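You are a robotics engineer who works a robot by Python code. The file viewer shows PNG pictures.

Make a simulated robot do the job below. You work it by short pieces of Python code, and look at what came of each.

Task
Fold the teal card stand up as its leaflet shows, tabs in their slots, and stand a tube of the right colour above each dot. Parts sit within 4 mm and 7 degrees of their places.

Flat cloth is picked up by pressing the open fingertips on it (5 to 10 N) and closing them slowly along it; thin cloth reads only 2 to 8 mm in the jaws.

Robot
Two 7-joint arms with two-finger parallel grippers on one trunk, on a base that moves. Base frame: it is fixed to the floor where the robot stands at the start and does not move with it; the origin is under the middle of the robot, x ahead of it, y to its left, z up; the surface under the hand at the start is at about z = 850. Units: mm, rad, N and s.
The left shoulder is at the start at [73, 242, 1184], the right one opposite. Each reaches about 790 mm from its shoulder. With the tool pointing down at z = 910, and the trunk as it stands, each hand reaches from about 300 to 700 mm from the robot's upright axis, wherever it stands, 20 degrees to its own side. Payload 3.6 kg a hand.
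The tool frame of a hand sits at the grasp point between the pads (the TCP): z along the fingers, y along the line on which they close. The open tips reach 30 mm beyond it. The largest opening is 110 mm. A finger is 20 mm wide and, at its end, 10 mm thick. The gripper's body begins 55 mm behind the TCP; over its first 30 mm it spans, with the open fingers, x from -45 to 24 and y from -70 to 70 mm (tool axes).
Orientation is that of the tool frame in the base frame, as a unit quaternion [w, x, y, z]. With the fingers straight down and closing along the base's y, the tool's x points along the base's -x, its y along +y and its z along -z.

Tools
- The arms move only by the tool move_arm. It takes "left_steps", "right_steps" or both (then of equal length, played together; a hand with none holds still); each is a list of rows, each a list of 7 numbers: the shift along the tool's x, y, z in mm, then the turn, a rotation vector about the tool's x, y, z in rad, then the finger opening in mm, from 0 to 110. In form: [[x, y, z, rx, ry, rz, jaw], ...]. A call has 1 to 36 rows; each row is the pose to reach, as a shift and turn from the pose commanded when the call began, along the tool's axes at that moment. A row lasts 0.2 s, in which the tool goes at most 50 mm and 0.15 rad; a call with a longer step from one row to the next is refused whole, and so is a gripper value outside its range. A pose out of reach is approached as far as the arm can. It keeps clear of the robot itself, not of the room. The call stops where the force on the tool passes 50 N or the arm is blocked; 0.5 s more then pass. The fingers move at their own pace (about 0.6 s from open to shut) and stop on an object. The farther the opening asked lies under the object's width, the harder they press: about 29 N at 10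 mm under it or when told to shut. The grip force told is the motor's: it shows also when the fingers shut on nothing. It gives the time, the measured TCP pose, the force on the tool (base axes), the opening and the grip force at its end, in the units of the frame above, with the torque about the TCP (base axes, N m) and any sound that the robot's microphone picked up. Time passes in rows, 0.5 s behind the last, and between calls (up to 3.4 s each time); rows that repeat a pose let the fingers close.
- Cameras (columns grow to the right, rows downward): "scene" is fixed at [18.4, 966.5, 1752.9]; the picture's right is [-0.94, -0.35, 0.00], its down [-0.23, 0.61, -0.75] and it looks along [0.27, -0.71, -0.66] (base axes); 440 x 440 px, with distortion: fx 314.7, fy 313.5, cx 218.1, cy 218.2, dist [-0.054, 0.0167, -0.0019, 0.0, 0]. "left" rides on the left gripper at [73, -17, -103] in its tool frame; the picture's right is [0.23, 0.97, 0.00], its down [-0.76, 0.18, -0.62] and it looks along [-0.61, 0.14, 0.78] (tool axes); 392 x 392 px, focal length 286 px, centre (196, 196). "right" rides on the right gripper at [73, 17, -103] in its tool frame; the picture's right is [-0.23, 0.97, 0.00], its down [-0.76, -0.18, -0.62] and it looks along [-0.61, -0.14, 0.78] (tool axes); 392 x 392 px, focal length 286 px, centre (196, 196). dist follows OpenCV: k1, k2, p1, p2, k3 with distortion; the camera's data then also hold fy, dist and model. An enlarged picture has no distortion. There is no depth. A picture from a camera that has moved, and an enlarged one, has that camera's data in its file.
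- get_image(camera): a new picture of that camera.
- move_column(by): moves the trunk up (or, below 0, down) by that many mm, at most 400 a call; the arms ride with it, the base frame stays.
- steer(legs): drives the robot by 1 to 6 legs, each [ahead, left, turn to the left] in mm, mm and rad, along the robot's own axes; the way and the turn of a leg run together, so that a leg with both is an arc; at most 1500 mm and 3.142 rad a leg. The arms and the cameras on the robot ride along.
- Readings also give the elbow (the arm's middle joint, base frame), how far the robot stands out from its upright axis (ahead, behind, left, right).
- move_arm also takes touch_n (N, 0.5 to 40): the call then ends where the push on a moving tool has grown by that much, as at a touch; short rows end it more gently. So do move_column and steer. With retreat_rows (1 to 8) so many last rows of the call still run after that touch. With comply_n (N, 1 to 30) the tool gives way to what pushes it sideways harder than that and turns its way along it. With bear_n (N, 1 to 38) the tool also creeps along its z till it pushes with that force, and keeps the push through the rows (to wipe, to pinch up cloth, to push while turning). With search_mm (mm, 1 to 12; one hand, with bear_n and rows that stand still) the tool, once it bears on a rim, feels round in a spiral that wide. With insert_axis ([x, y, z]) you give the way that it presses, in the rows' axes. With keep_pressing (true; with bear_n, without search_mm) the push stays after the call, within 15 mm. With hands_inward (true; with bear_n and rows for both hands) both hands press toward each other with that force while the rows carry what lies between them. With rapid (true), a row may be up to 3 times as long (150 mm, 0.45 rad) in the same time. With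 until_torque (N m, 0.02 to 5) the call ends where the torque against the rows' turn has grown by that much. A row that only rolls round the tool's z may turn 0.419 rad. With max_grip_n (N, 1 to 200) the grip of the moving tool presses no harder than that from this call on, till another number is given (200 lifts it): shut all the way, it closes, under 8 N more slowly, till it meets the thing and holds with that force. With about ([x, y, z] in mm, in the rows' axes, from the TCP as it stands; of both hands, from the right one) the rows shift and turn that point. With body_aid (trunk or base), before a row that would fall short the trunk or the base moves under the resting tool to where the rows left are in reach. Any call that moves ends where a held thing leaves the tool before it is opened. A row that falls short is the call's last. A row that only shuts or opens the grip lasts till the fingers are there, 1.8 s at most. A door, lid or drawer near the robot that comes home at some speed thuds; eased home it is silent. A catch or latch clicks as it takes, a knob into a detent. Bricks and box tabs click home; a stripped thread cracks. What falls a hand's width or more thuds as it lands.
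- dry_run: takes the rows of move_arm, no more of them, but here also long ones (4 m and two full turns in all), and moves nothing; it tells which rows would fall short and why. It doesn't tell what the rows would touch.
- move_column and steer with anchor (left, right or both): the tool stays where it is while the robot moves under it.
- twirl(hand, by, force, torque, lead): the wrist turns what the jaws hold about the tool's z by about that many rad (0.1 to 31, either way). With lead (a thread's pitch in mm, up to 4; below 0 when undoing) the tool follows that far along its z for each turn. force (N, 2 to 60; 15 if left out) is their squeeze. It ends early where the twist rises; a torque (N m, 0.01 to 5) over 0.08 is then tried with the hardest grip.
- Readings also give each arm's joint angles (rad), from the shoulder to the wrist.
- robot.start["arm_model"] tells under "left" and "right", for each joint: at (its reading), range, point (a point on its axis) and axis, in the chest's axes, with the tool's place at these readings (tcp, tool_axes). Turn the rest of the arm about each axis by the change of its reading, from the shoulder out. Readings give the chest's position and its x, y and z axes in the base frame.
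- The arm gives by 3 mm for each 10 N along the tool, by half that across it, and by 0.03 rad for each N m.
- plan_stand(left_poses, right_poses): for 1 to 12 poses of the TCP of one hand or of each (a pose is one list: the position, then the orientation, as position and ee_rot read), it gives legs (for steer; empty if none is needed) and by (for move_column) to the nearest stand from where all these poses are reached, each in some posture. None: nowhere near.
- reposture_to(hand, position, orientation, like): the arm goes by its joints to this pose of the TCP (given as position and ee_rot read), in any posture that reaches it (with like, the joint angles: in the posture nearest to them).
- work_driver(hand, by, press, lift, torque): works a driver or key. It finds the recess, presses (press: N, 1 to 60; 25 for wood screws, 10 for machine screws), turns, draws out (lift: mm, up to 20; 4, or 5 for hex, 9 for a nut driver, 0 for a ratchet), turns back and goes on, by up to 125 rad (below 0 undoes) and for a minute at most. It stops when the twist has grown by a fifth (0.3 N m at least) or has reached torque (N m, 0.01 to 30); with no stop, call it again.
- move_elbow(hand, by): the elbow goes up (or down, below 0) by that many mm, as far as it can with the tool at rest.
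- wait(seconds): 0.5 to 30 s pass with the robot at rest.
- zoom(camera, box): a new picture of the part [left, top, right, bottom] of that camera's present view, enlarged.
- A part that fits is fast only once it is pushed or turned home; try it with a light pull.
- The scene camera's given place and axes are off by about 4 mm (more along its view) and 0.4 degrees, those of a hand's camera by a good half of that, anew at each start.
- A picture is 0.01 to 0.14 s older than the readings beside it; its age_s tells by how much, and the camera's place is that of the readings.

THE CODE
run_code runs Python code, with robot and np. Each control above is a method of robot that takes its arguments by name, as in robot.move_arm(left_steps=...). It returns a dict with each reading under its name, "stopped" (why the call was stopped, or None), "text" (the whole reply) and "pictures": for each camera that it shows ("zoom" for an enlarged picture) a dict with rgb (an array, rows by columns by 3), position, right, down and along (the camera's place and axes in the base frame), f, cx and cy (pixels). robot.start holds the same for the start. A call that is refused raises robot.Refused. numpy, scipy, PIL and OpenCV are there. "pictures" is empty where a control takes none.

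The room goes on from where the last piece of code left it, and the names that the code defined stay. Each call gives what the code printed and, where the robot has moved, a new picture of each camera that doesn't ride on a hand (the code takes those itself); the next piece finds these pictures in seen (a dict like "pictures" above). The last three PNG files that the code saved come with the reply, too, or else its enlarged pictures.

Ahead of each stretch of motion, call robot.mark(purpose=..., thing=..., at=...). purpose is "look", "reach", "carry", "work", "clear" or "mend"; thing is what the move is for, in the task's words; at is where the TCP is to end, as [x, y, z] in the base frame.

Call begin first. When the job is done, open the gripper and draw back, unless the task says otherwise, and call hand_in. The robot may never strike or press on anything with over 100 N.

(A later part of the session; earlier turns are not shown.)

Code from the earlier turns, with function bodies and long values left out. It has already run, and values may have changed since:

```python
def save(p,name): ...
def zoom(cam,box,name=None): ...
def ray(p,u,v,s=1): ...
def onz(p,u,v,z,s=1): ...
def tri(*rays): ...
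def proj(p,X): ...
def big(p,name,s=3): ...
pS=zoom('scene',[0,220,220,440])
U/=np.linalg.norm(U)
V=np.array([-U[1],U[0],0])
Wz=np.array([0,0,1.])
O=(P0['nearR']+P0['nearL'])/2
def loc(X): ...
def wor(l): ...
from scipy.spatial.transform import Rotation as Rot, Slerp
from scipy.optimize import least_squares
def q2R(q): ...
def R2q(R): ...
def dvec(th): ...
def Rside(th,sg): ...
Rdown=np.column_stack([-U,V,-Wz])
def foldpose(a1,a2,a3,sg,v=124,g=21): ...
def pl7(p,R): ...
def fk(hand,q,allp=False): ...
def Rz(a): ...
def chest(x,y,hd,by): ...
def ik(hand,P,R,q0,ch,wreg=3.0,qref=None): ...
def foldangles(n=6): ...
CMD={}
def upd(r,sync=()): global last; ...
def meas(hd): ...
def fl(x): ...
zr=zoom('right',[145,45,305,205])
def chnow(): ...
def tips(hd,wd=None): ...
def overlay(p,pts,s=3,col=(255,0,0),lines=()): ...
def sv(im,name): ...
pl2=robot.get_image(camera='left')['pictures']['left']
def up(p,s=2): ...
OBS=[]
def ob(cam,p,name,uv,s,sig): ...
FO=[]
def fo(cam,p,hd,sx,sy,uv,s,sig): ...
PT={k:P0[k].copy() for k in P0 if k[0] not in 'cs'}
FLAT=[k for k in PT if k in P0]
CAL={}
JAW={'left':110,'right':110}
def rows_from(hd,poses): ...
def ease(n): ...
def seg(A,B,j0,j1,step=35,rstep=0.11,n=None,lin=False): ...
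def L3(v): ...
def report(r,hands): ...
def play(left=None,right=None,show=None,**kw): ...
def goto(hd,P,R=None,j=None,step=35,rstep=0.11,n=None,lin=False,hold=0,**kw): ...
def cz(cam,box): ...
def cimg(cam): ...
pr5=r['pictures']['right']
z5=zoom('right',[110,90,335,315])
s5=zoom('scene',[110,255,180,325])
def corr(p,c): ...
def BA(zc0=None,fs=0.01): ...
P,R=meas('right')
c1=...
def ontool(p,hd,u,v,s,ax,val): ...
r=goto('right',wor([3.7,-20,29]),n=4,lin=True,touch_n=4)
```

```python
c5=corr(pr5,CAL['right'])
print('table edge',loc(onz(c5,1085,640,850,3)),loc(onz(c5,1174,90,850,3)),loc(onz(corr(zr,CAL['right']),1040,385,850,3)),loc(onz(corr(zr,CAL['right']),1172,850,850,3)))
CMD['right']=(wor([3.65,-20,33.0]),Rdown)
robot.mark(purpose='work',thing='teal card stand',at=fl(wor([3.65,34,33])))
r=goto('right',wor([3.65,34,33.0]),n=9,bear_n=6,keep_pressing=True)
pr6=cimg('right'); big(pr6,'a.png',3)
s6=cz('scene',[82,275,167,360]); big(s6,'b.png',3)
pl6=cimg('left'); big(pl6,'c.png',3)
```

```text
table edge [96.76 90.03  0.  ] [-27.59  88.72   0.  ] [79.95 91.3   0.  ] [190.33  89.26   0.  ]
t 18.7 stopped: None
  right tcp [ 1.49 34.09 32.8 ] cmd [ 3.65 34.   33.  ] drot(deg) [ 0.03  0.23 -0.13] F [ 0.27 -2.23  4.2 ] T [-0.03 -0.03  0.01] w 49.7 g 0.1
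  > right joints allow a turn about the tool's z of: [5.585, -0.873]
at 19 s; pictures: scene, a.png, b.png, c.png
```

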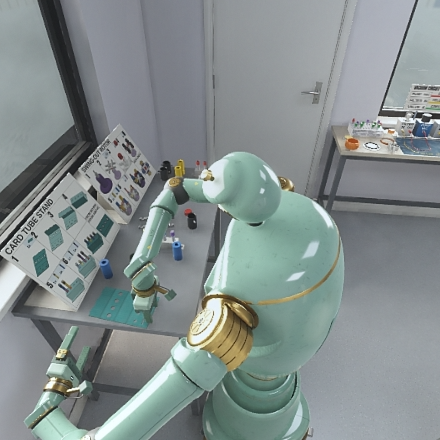

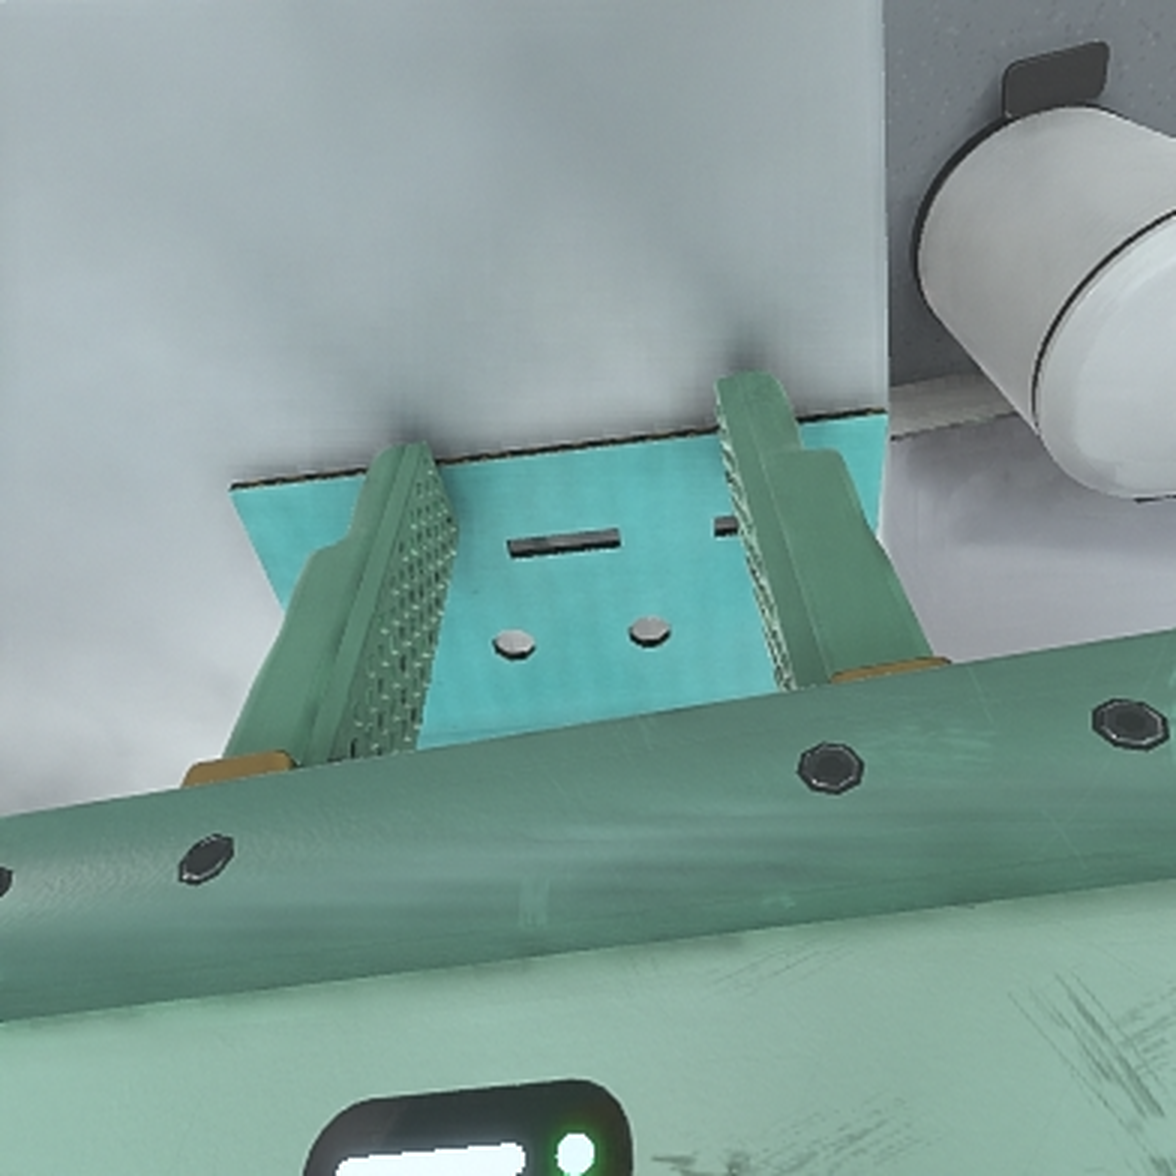

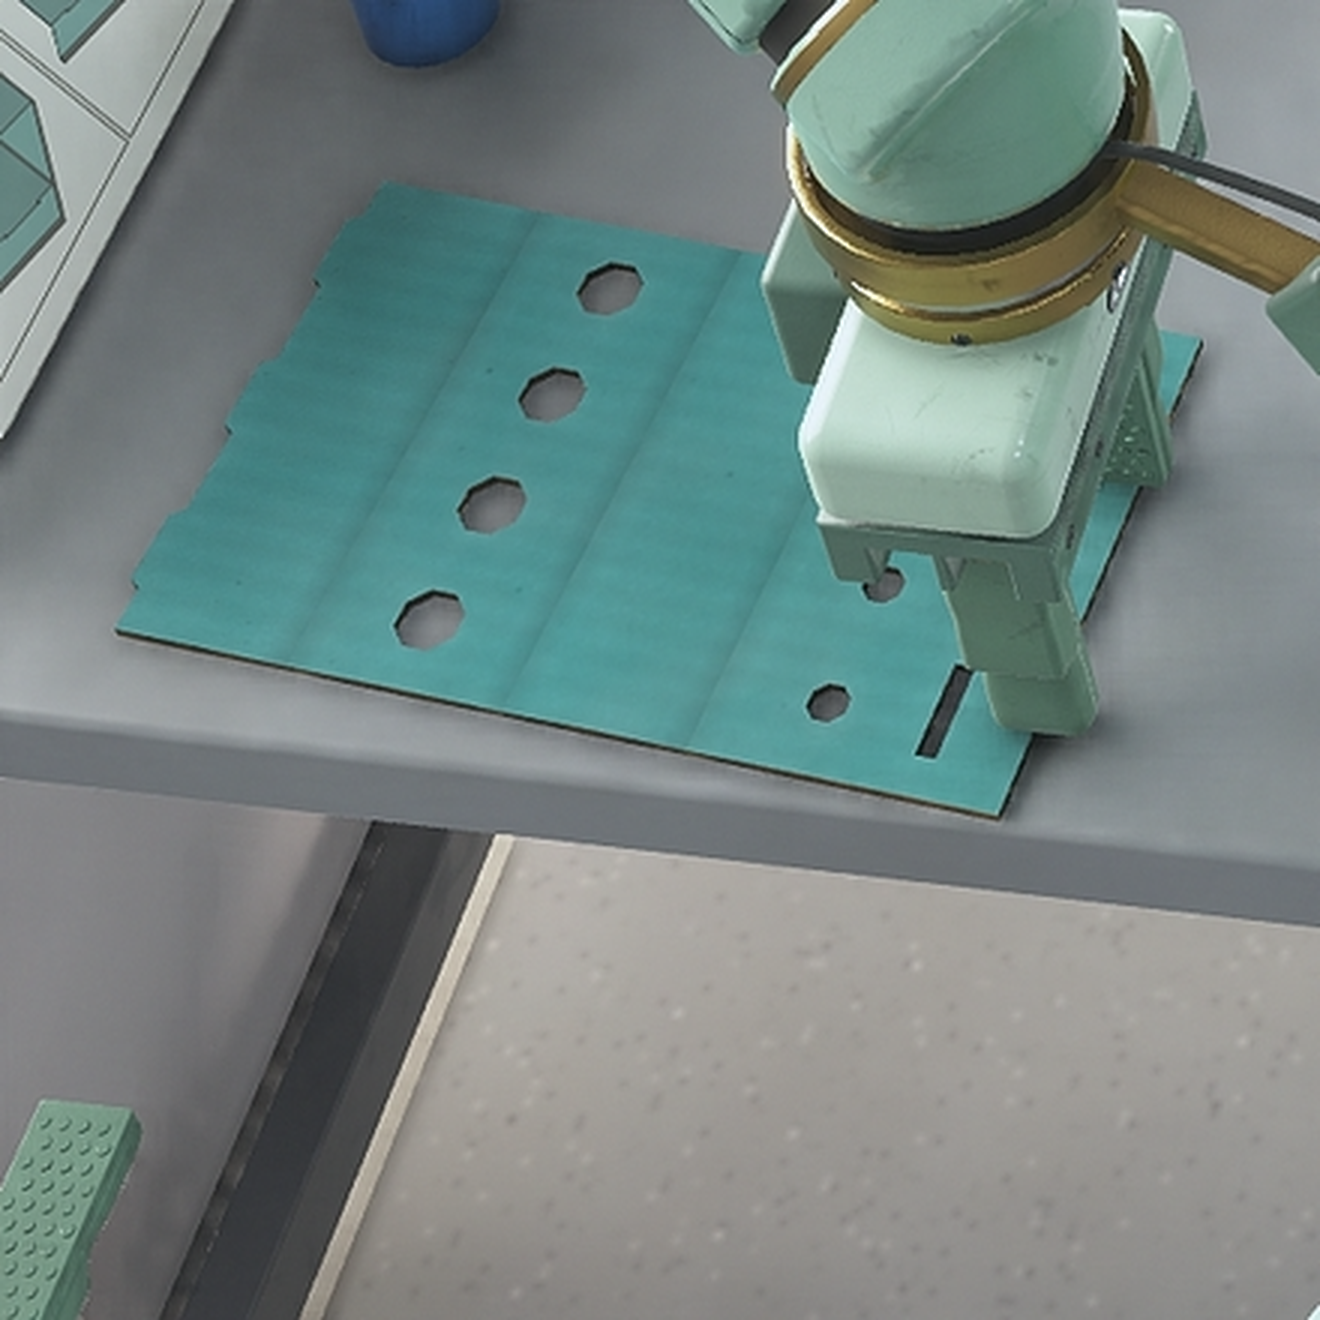

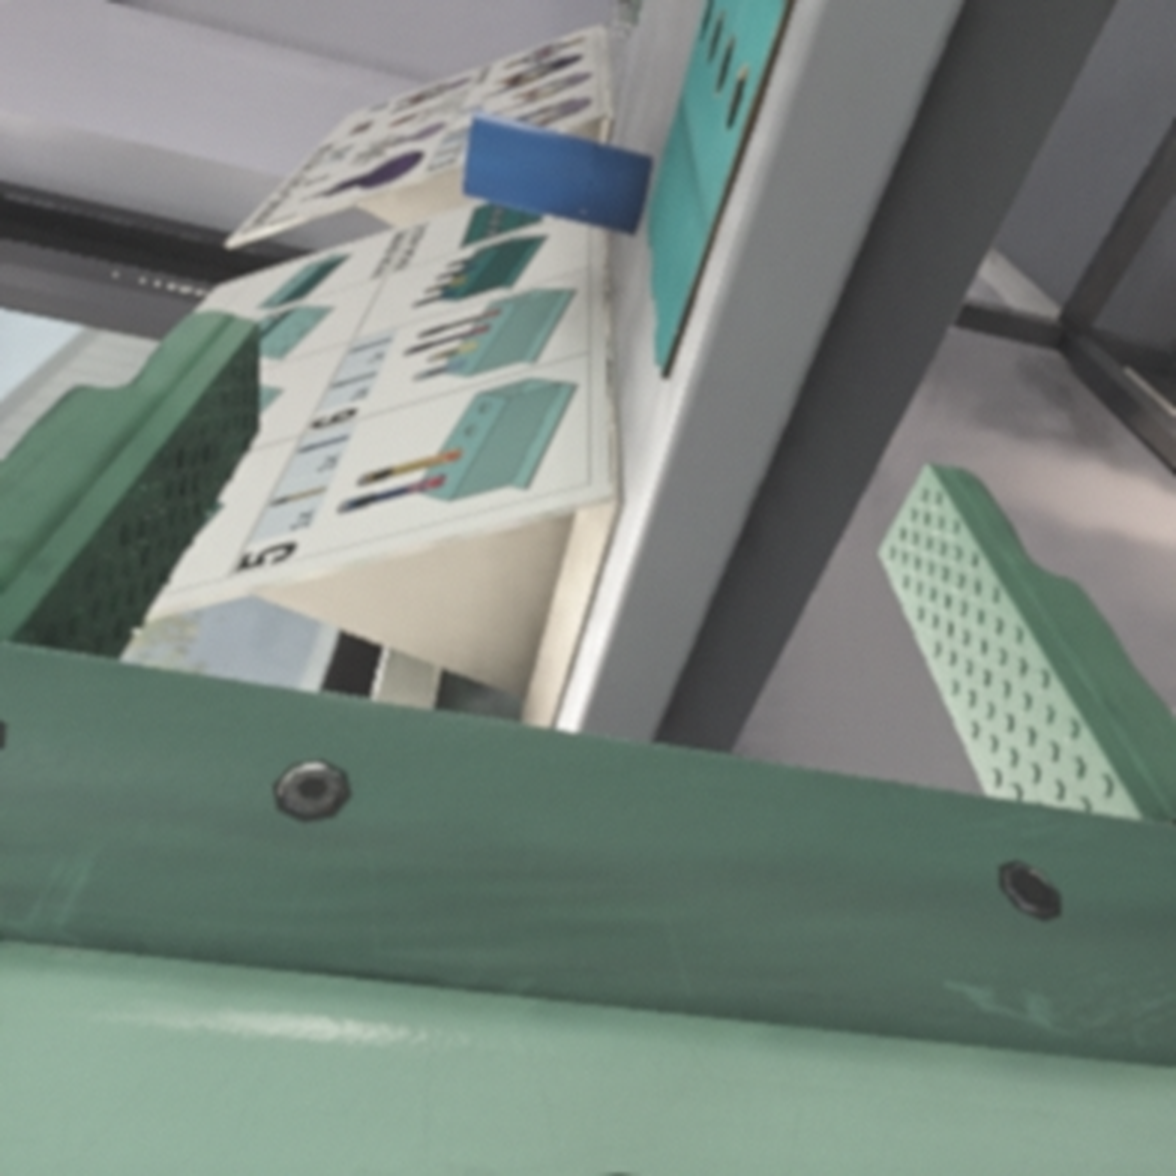

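```python
CM={'nearR':(0,-60),'nearL':(0,60),'farR':(202.3,-60),'farL':(202.3,60)}
for i,v in enumerate((-43.6,-14.55,14.55,43.6)): CM['h%d'%(i+1)]=(45,v); CM['H%d'%(i+1)]=(137.4,v)
def fitcard(obs,z=852.6):
    A=np.array([CM[k] for k,_,_,_ in obs]); B=np.array([loc(onz(p,*uv,z,s))[:2] for _,p,uv,s in obs])
    def f(x): c,s_=np.cos(x[2]),np.sin(x[2]); return (A@np.array([[c,s_],[-s_,c]])+x[:2]-B).ravel()
    s=least_squares(f,[0,0,0]); print('card origin',s.x[:2],'yaw',round(np.degrees(s.x[2]),2),'res',s.fun); return s.x
def cl(cp_,a,b,w=0): c,s_=np.cos(cp_[2]),np.sin(cp_[2]); return np.array([cp_[0]+c*a-s_*b,cp_[1]+s_*a+c*b,w])
cp1=fitcard([('nearR',s6,(1201,339),3),('nearL',s6,(999,815),3),('farR',s6,(387,181),3),('farL',s6,(115,630),3),('H1',s6,(610,288),3),('H4',s6,(429,620),3),('h4',s6,(828,703),3)])
fitcard([('nearR',pr6,(229,491),3),('nearL',pr6,(888,415),3),('h2',pr6,(514,645),3),('h3',pr6,(650,632),3)])
print(cl(cp1,148,-60),cl(cp1,183,60),cl(cp1,103,0))
cS=corr(pS,CAL['scene']); b=onz(cS,672,322,850,3); print('blue base',loc(b),[loc(onz(cS,646,245,850+z,3)) for z in (65,70,75)])
b=onz(cS,838,275,850,3); print('cup base',loc(b),[loc(onz(cS,826,210,850+z,3)) for z in (55,60,65)])
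```

```text
card origin [ 0.73 29.52] yaw -5.69 res [-0.15 -0.15  0.23  0.12  0.43  0.1  -0.15 -0.35 -0.07  0.16 -0.08  0.01 -0.21  0.12]
card origin [-0.66 28.87] yaw -5.72 res [-0.09 -0.05 -0.05  0.07  0.14 -0.02  0.    0.  ]
[142.05 -44.86   0.  ] [188.77  71.08   0.  ] [103.22  19.31   0.  ]
blue base [ 206.37 -100.98    0.  ] [array([ 210.17, -108.29,   65.  ]), array([ 207.26, -104.27,   70.  ]), array([ 204.36, -100.24,   75.  ])]
cup base [ 113.62 -150.64    0.  ] [array([ 113.96, -157.62,   55.  ]), array([ 111.65, -153.35,   60.  ]), array([ 109.34, -149.09,   65.  ])]
at 19 s; pictures: none, as the robot has not moved
```

```python
from scipy.interpolate import PchipInterpolator
def path(hd,wps,step=35,rstep=0.11,n=None,start=None):
    # smooth path through waypoints [(P,R,jaw)], eased
    A=start or (CMD[hd][0],CMD[hd][1],JAW[hd]); W=[A]+list(wps)
    d=[max(np.linalg.norm(b[0]-a[0])/step,Rot.from_matrix(a[1].T@b[1]).magnitude()/rstep,1e-3) for a,b in zip(W,W[1:])]
    s_=np.r_[0,np.cumsum(d)]; n=n or int(np.ceil(s_[-1]))
    pf=PchipInterpolator(s_,np.array([loc(w[0]) for w in W])); rf=Slerp(s_,Rot.from_matrix([w[1] for w in W]))
    while True:
        out=[(wor(pf(t)),rf(t).as_matrix(),float(np.interp(t,s_,[w[2] for w in W]))) for t in np.minimum(ease(n)*s_[-1],s_[-1])]
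        Z=[A]+out
        if all(np.linalg.norm(b[0]-a[0])<49 and Rot.from_matrix(a[1].T@b[1]).magnitude()<0.147 for a,b in zip(Z,Z[1:])): return out
        n+=1
Rt=Rot.from_rotvec(U*np.radians(6)).as_matrix()@Rdown
def padat(l): return wor(l)-Rt@np.array([0,-25,30])
CMD['right']=(wor([3.65,34,31.5]),Rdown)
robot.mark(purpose='mend',thing='teal card stand',at=fl(padat([144,-52,1])))
r=play(right=path('right',[(wor([3.65,34,44]),Rdown,50),(padat([130,-48,17]),Rt,50),(padat([144,-52,7]),Rt,50)],step=25))
r=goto('right',padat([144,-52,-2]),n=3,lin=True,touch_n=2.5)
P,R=meas('right'); print(loc(P+R@[0,-25,30]),loc(P+R@[0,-35,30]),loc(P+R@[0,25,30]))
big(cimg('right'),'a.png',3)
```

```text
t 20.4 stopped: None
  right tcp [144.78 -28.79  36.9 ] cmd [144.   -30.27  39.45] drot(deg) [-0.18  0.33  0.03] F [-0.39  0.1   0.4 ] T [0.   0.   0.02] w 49.7 g 0.1
  > right joints allow a turn about the tool's z of: [5.934, -0.349]
t 21.6 stopped: stopped in row 3 (right hand): the force on the tool changed by as much as was asked; the commanded pose now lies on the row's line, as far along as the tool got
  right tcp [143.35 -28.33  33.5 ] cmd [143.35 -28.33  33.5 ] drot(deg) [0. 0. 0.] F [-0.46 -0.2   0.2 ] T [-0.01 -0.02 -0.03] w 49.7 g 0.1
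  > right joints allow a turn about the tool's z of: [5.934, -0.349]
  > stopped in row 3 (right hand): the force on the tool changed by as much as was asked; the commanded pose now lies on the row's line, as far along as the tool got
[143.36 -50.25   1.18] [143.36 -60.2    0.19] [143.34  -0.49   6.11]
at 22 s; pictures: scene, a.png
```

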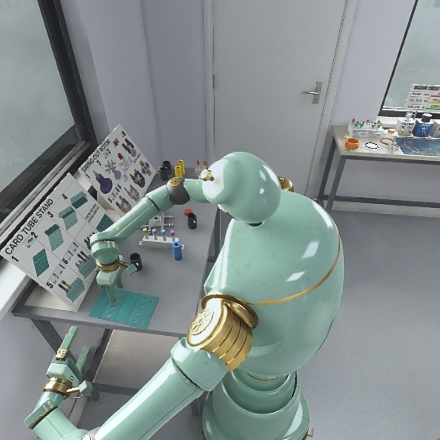

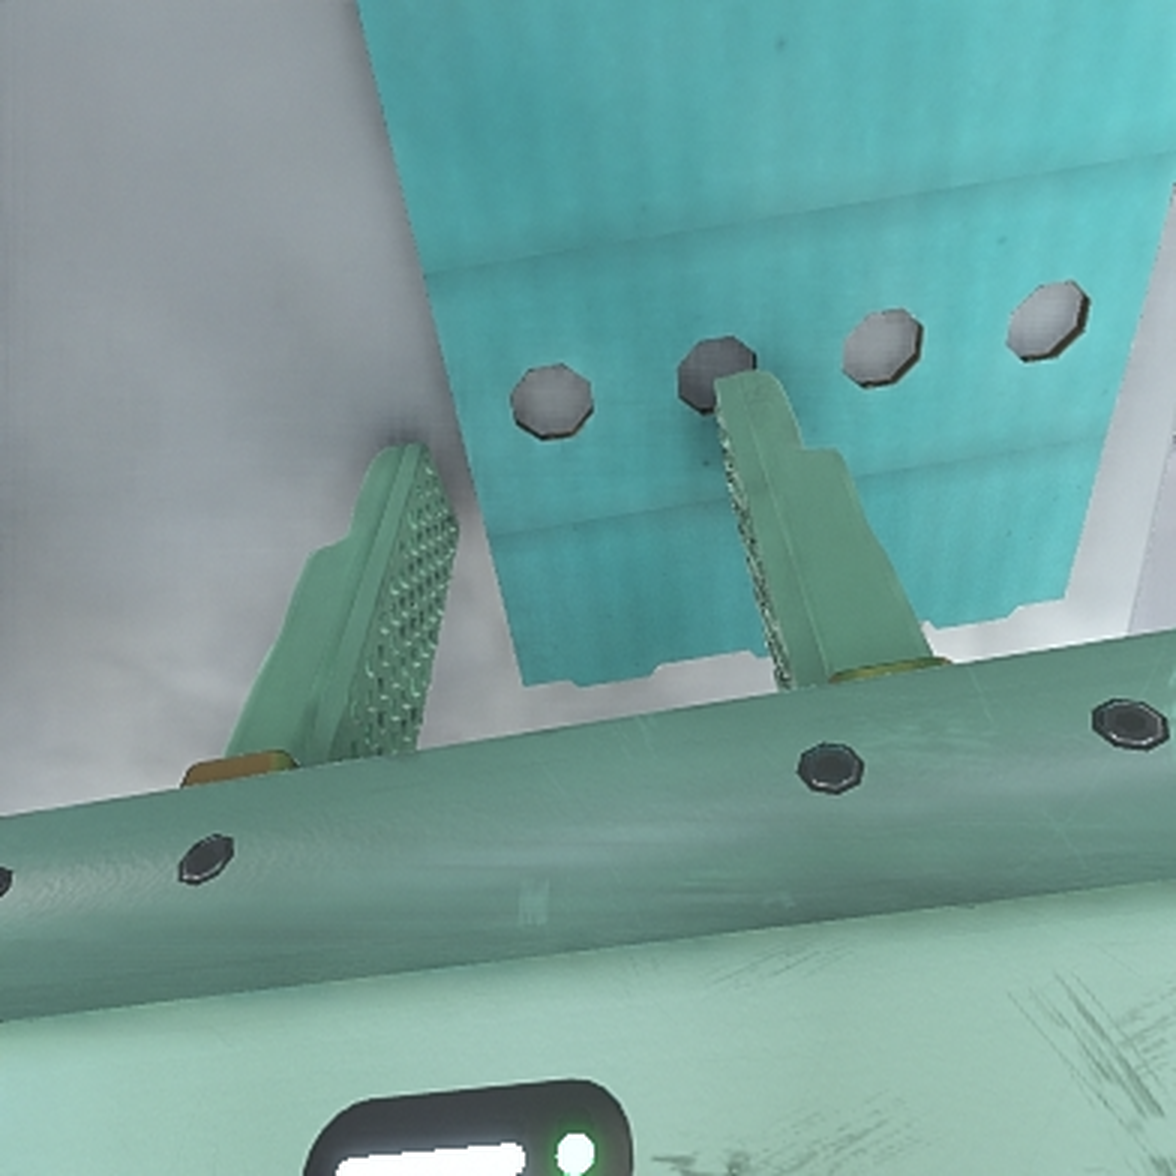

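```python
z7=cz('right',[125,0,392,267]); big(z7,'c.png',4)
CMD['right']=(wor([144,-30.27,33.5]),Rt)
robot.mark(purpose='work',thing='teal card stand',at=fl(wor([144,10,33.5])))
r=goto('right',wor([144,10,33.5]),n=7,bear_n=2)
pr8=cimg('right'); big(pr8,'a.png',3)
s8=cz('scene',[75,280,160,365]); big(s8,'b.png',3)
```

```text
t 23.4 stopped: None
  right tcp [143.22   9.82  32.9 ] cmd [144.   10.   33.5] drot(deg) [ 0.03  0.2  -0.2 ] F [-0.75 -0.12  1.6 ] T [-0.04  0.02 -0.04] w 50.1 g 0.4
  > right joints allow a turn about the tool's z of: [5.934, -0.349]
at 23 s; pictures: scene, c.png, a.png, b.png
```

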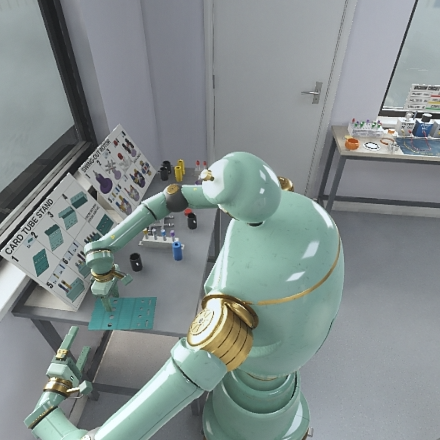

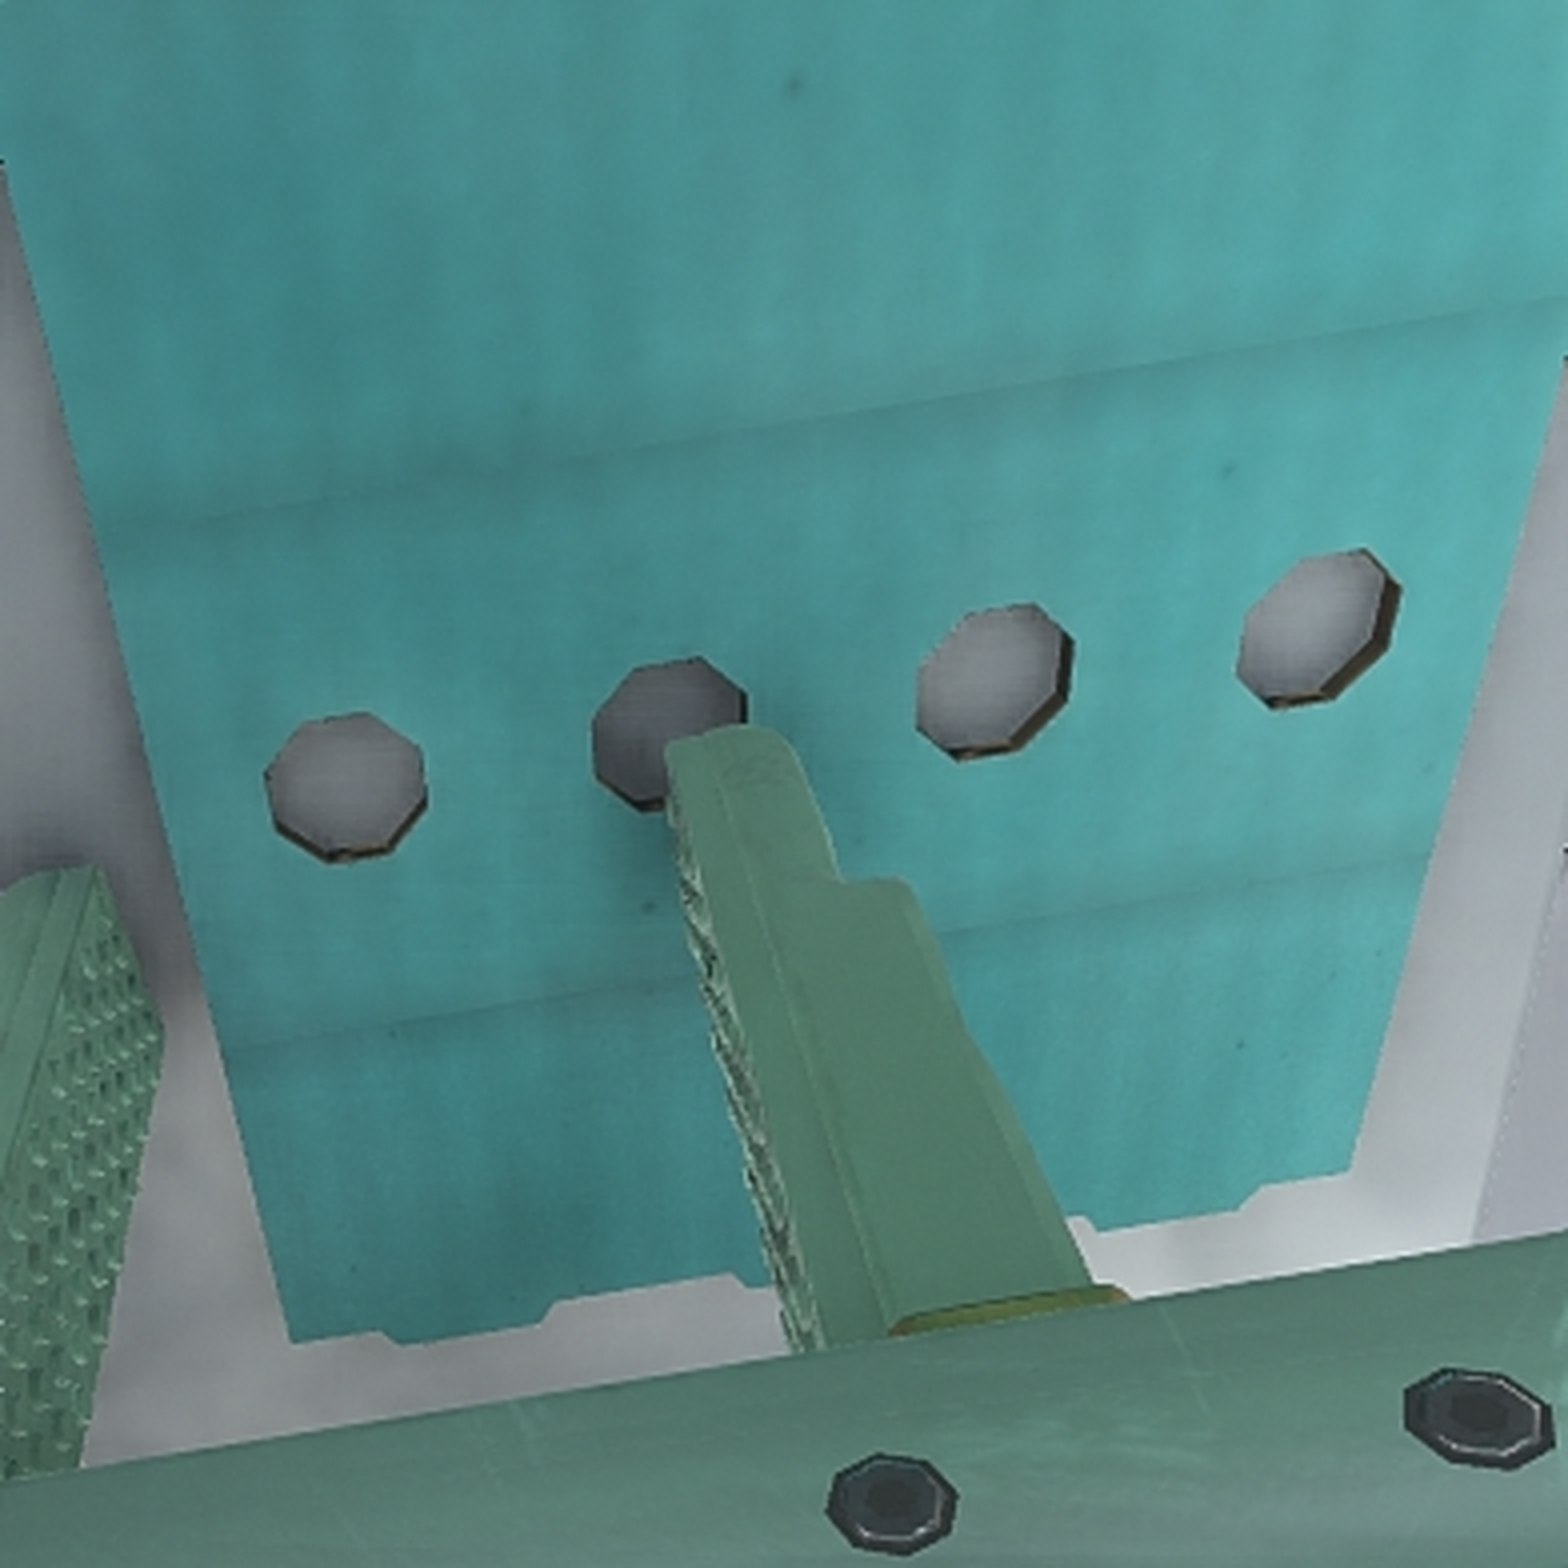

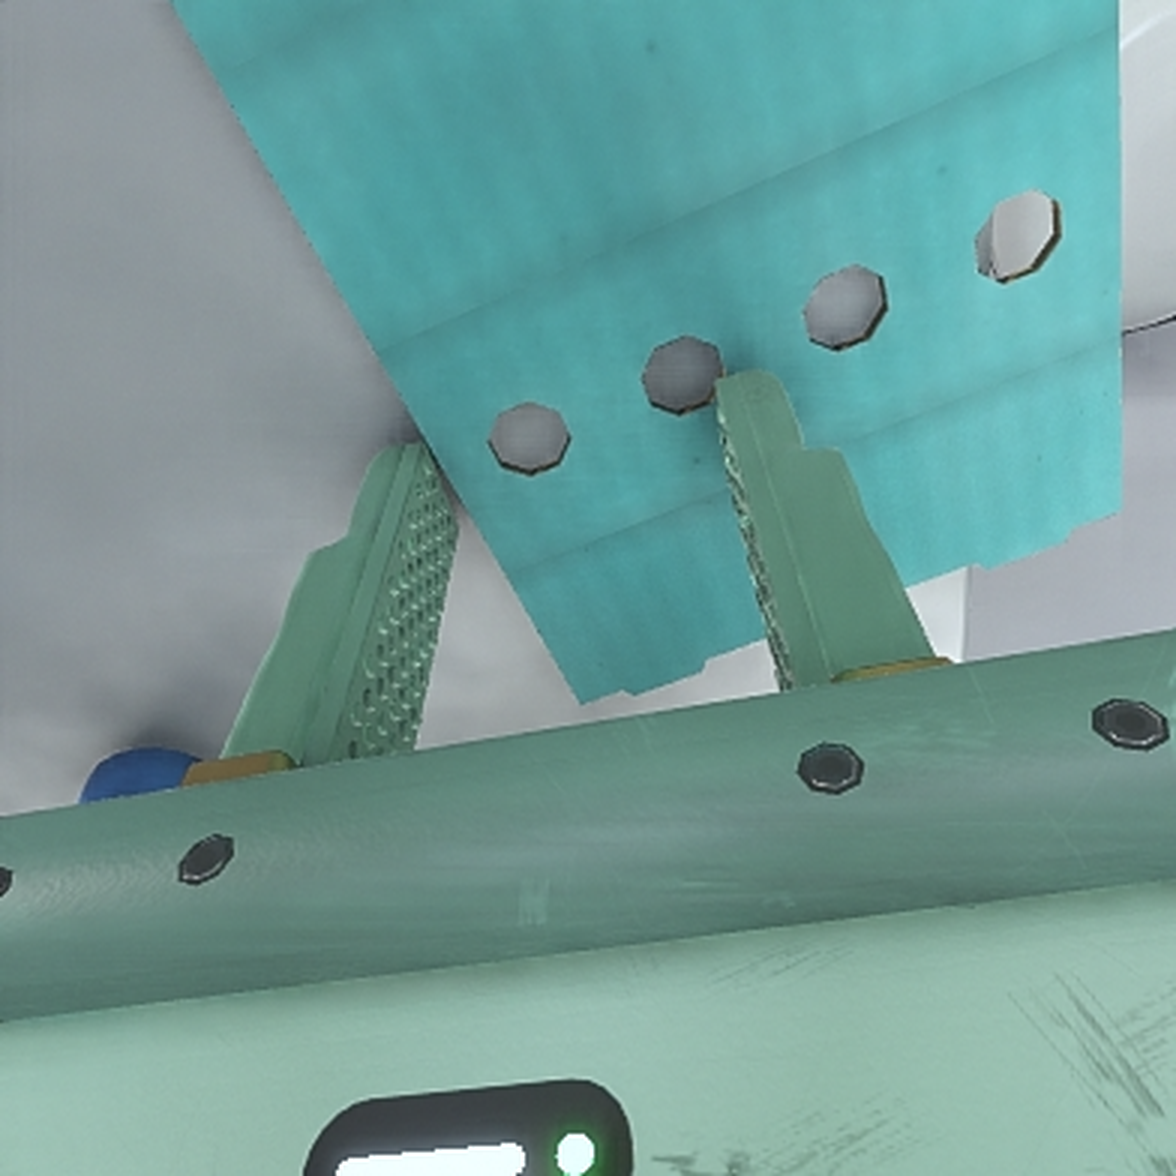

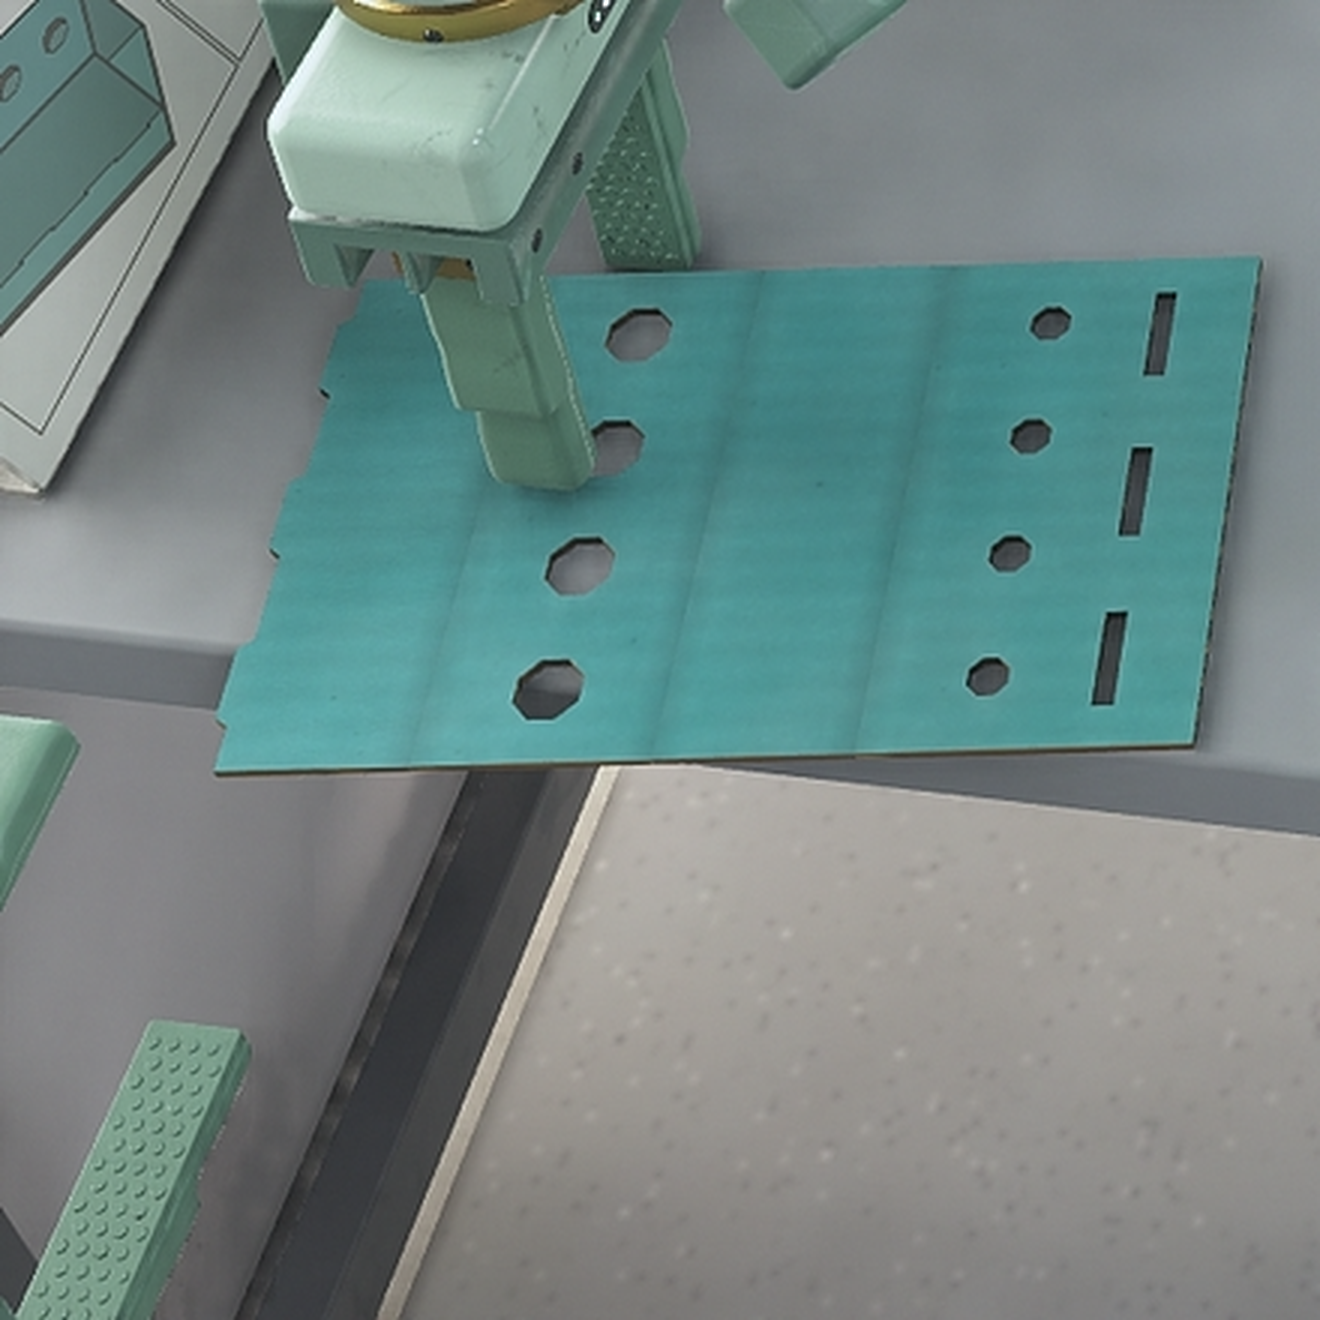

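```python
cp2=fitcard([('nearR',s8,(1260,257),3),('nearL',s8,(1192,743),3),('farR',s8,(364,280),3),('farL',s8,(215,771),3),('H1',s8,(639,335),3),('H4',s8,(549,690),3),('h1',s8,(1051,323),3),('h4',s8,(988,677),3)])
cp2r=fitcard([('farR',pr8,(581,705),3),('farL',pr8,(1119,512),3),('H1',pr8,(530,439),3),('H2',pr8,(684,375),3),('H3',pr8,(846,307),3),('H4',pr8,(1019,236),3)])
def tocard(cp_,l): c,s_=np.cos(cp_[2]),np.sin(cp_[2]); d=np.array(l[:2])-cp_[:2]; return np.array([c*d[0]+s_*d[1],-s_*d[0]+c*d[1]])
print('creases scene',[tocard(cp2,loc(onz(s8,*uv,852.6,3))) for uv in [(856,752),(651,758),(409,765)]])
cp1r=fitcard([('farR',z7,(292,1344),4),('farL',z7,(1351,1170),4),('H1',z7,(346,788),4),('H3',z7,(996,682),4),('H4',z7,(1319,629),4)])
print('creases right',[tocard(cp1r,loc(onz(z7,*uv,852.6,4))) for uv in [(97,532),(1560,296),(222,1050),(1428,854),(404,1346),(1238,1209)]])
print('hole',[tocard(cp1r,loc(onz(z7,*uv,852.6,4))) for uv in [(263,775),(301,722),(367,711),(421,749),(429,802),(391,854),(329,865),(274,828)]])
print('small hole',[loc(onz(corr(z5,CAL['right']),*uv,852.6,4)) for uv in [(652,697),(743,693),(700,659),(697,733)]])
print(cl(cp2,183,60),cl(cp2,0,60))
zl8=cz('left',[150,0,350,200]); sv(overlay(zl8,[wor(cl(cp2,a,60,2.6)) for a in (202.3,162.4,112.4)]+[wor(cl(cp2,*CM['H%d'%i],2.6)) for i in(1,2,3,4)],3),'a.png')
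```

```text
card origin [-2.99 29.05] yaw 8.55 res [ 0.06 -0.15  0.04 -0.08 -0.59  0.09 -0.01  0.05  0.24 -0.05  0.29  0.    0.    0.12 -0.03  0.03]
card origin [-4.6  28.87] yaw 8.42 res [-0.38 -0.24 -0.83 -0.1   0.14 -0.01  0.24  0.02  0.43  0.22  0.4   0.11]
creases scene [array([69.78, 59.9 ]), array([112.25,  59.9 ]), array([162.29,  59.88])]
card origin [-0.39 29.64] yaw -5.65 res [ 0.07  0.05 -0.63 -0.66  0.3   0.36  0.15  0.18  0.11  0.07]
creases right [array([112.13, -60.12]), array([112.37,  57.98]), array([162.13, -60.03]), array([162.69,  59.65]), array([205.41, -47.78]), array([205.94,  48.29])]
hole [array([134.65, -50.95]), array([130.43, -46.88]), array([130.42, -41.14]), array([134.66, -36.97]), array([139.77, -36.89]), array([144.24, -40.93]), array([144.31, -46.65]), array([139.8, -50.9])]
small hole [array([ 45.81, -21.19,   2.6 ]), array([ 47.39, -12.33,   2.6 ]), array([ 42.33, -15.67,   2.6 ]), array([ 51.29, -17.73,   2.6 ])]
[169.05 115.61   0.  ] [-11.92  88.39   0.  ]
at 23 s; pictures: a.png
```

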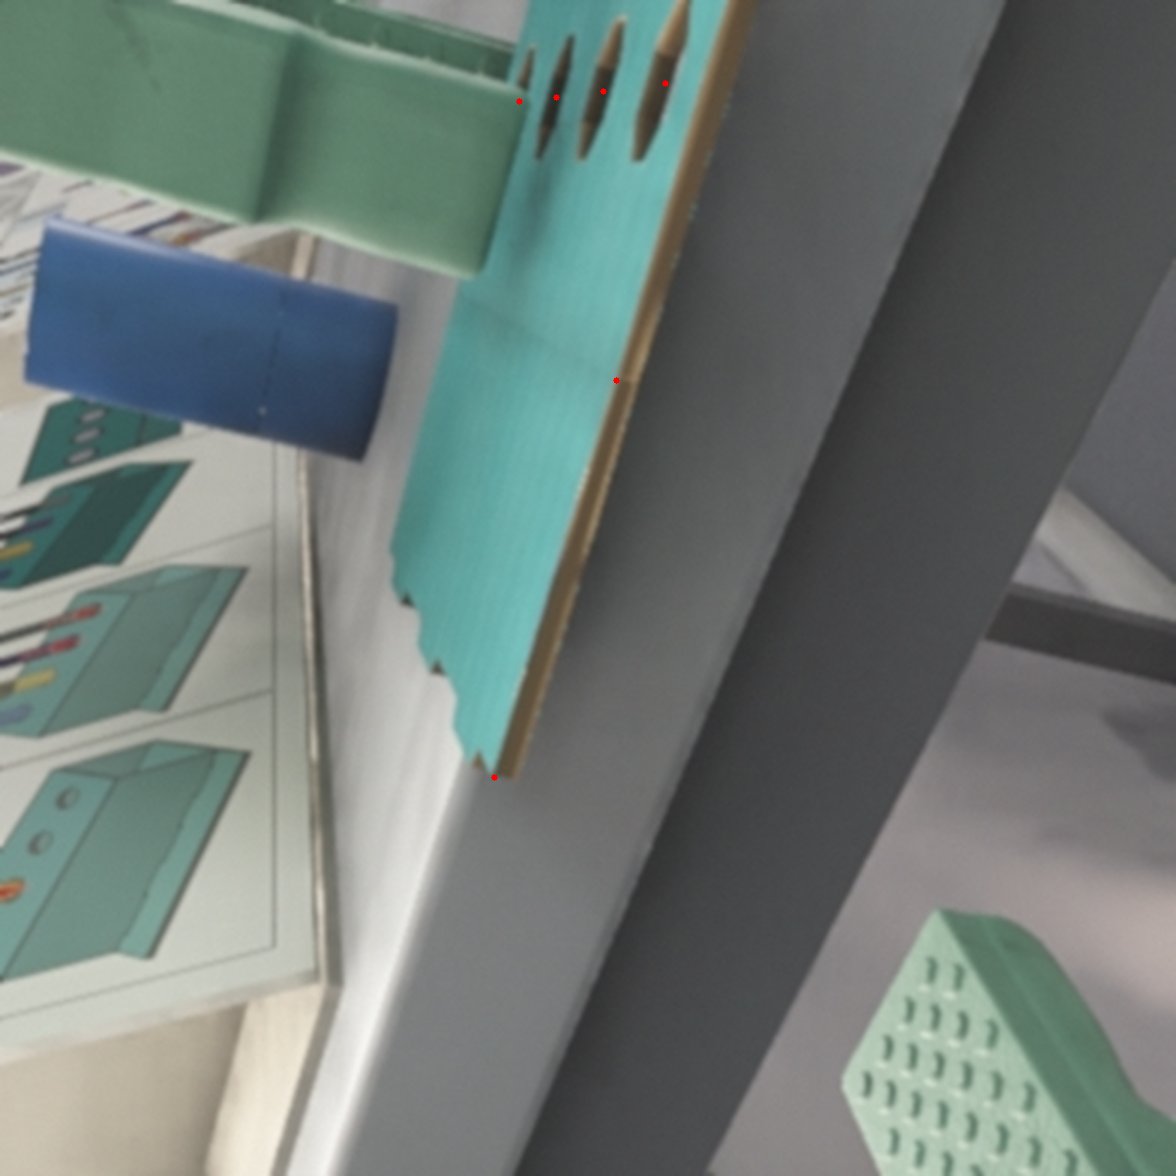

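```python
Ut,Vt,Ot=U.copy(),V.copy(),O.copy(); Rdown_t=Rdown.copy()
def setframe(cp_):
    global U,V,O,Rdown
    O=wor([cp_[0],cp_[1],0]); U=Rz(cp_[2])@U; V=Rz(cp_[2])@V; Rdown=np.column_stack([-U,V,-Wz])
def loct(X): d=np.array(X)-Ot; return np.array([d@Ut,d@Vt,d[2]])
CMD['right']=(wor([144,10,32.8]),Rt)
lift=wor([143,8,46])
setframe([-3.5,29.0,np.radians(8.5)])
def foldpose(a1,a2,a3,v=71,g=21,du=0,dw=0):
    p=wor([70+du,v,1.3+dw])+42.4*dvec(a1)+50*dvec(a1+a2)+g*dvec(a1+a2+a3)
    return p,Rside(a1+a2+a3,-1)
Pl,Rl=foldpose(0,0,0,v=98)
robot.mark(purpose='reach',thing='teal card stand',at=fl(wor([1.5,-15,33])))
rp_=path('right',[(lift,Rt,50),(wor([12,-15,48]),Rdown,50),(wor([1.5,-15,41]),Rdown,50)],step=24)
lp_=seg(CMD['left'],(Pl,Rl),110,24,n=len(rp_))
r=play(left=lp_,right=rp_)
pr9=cimg('right'); sv(overlay(pr9,[wor([*CM[k],2.6]) for k in CM],3),'a.png')
pl9=cimg('left'); sv(overlay(pl9,[wor([a,60,w]) for a in(202.4,162.4,112.4) for w in (0.1,2.6)],3),'b.png')
rows=rows_from('left',[(*foldpose(*a),24) for a in foldangles(6)])
print(robot.dry_run(left_steps=rows)['text'])
```

```text
t 25.7 stopped: None
  left tcp [184.19  96.96   2.3 ] cmd [183.4  98.    1.3] drot(deg) [-0.13  0.19  0.28] F [-0.1  0.8  0.2] T [-0.01  0.04  0.04] w 23.5 g 0.1
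  right tcp [  2.34 -14.33  42.6 ] cmd [  1.5 -15.   41. ] drot(deg) [ 0.27  0.18 -0.03] F [ 0.05 -0.13 -1.2 ] T [0.   0.03 0.02] w 49.9 g 0.1
  > left joints allow a turn about the tool's z of: [5.585, -1.571]
  > right joints allow a turn about the tool's z of: [5.76, -0.873]
left hand would fall short: row 14, 15, 16, 17 (row 14: joint 3, 7 at its end (1 is at the shoulder); short by 2.0 mm and 1.047 rad; another posture of the arm reaches the last pose; with body_aid the robot looks for a place from which the rows are in reach)
at 26 s; pictures: scene, a.png, b.png
```

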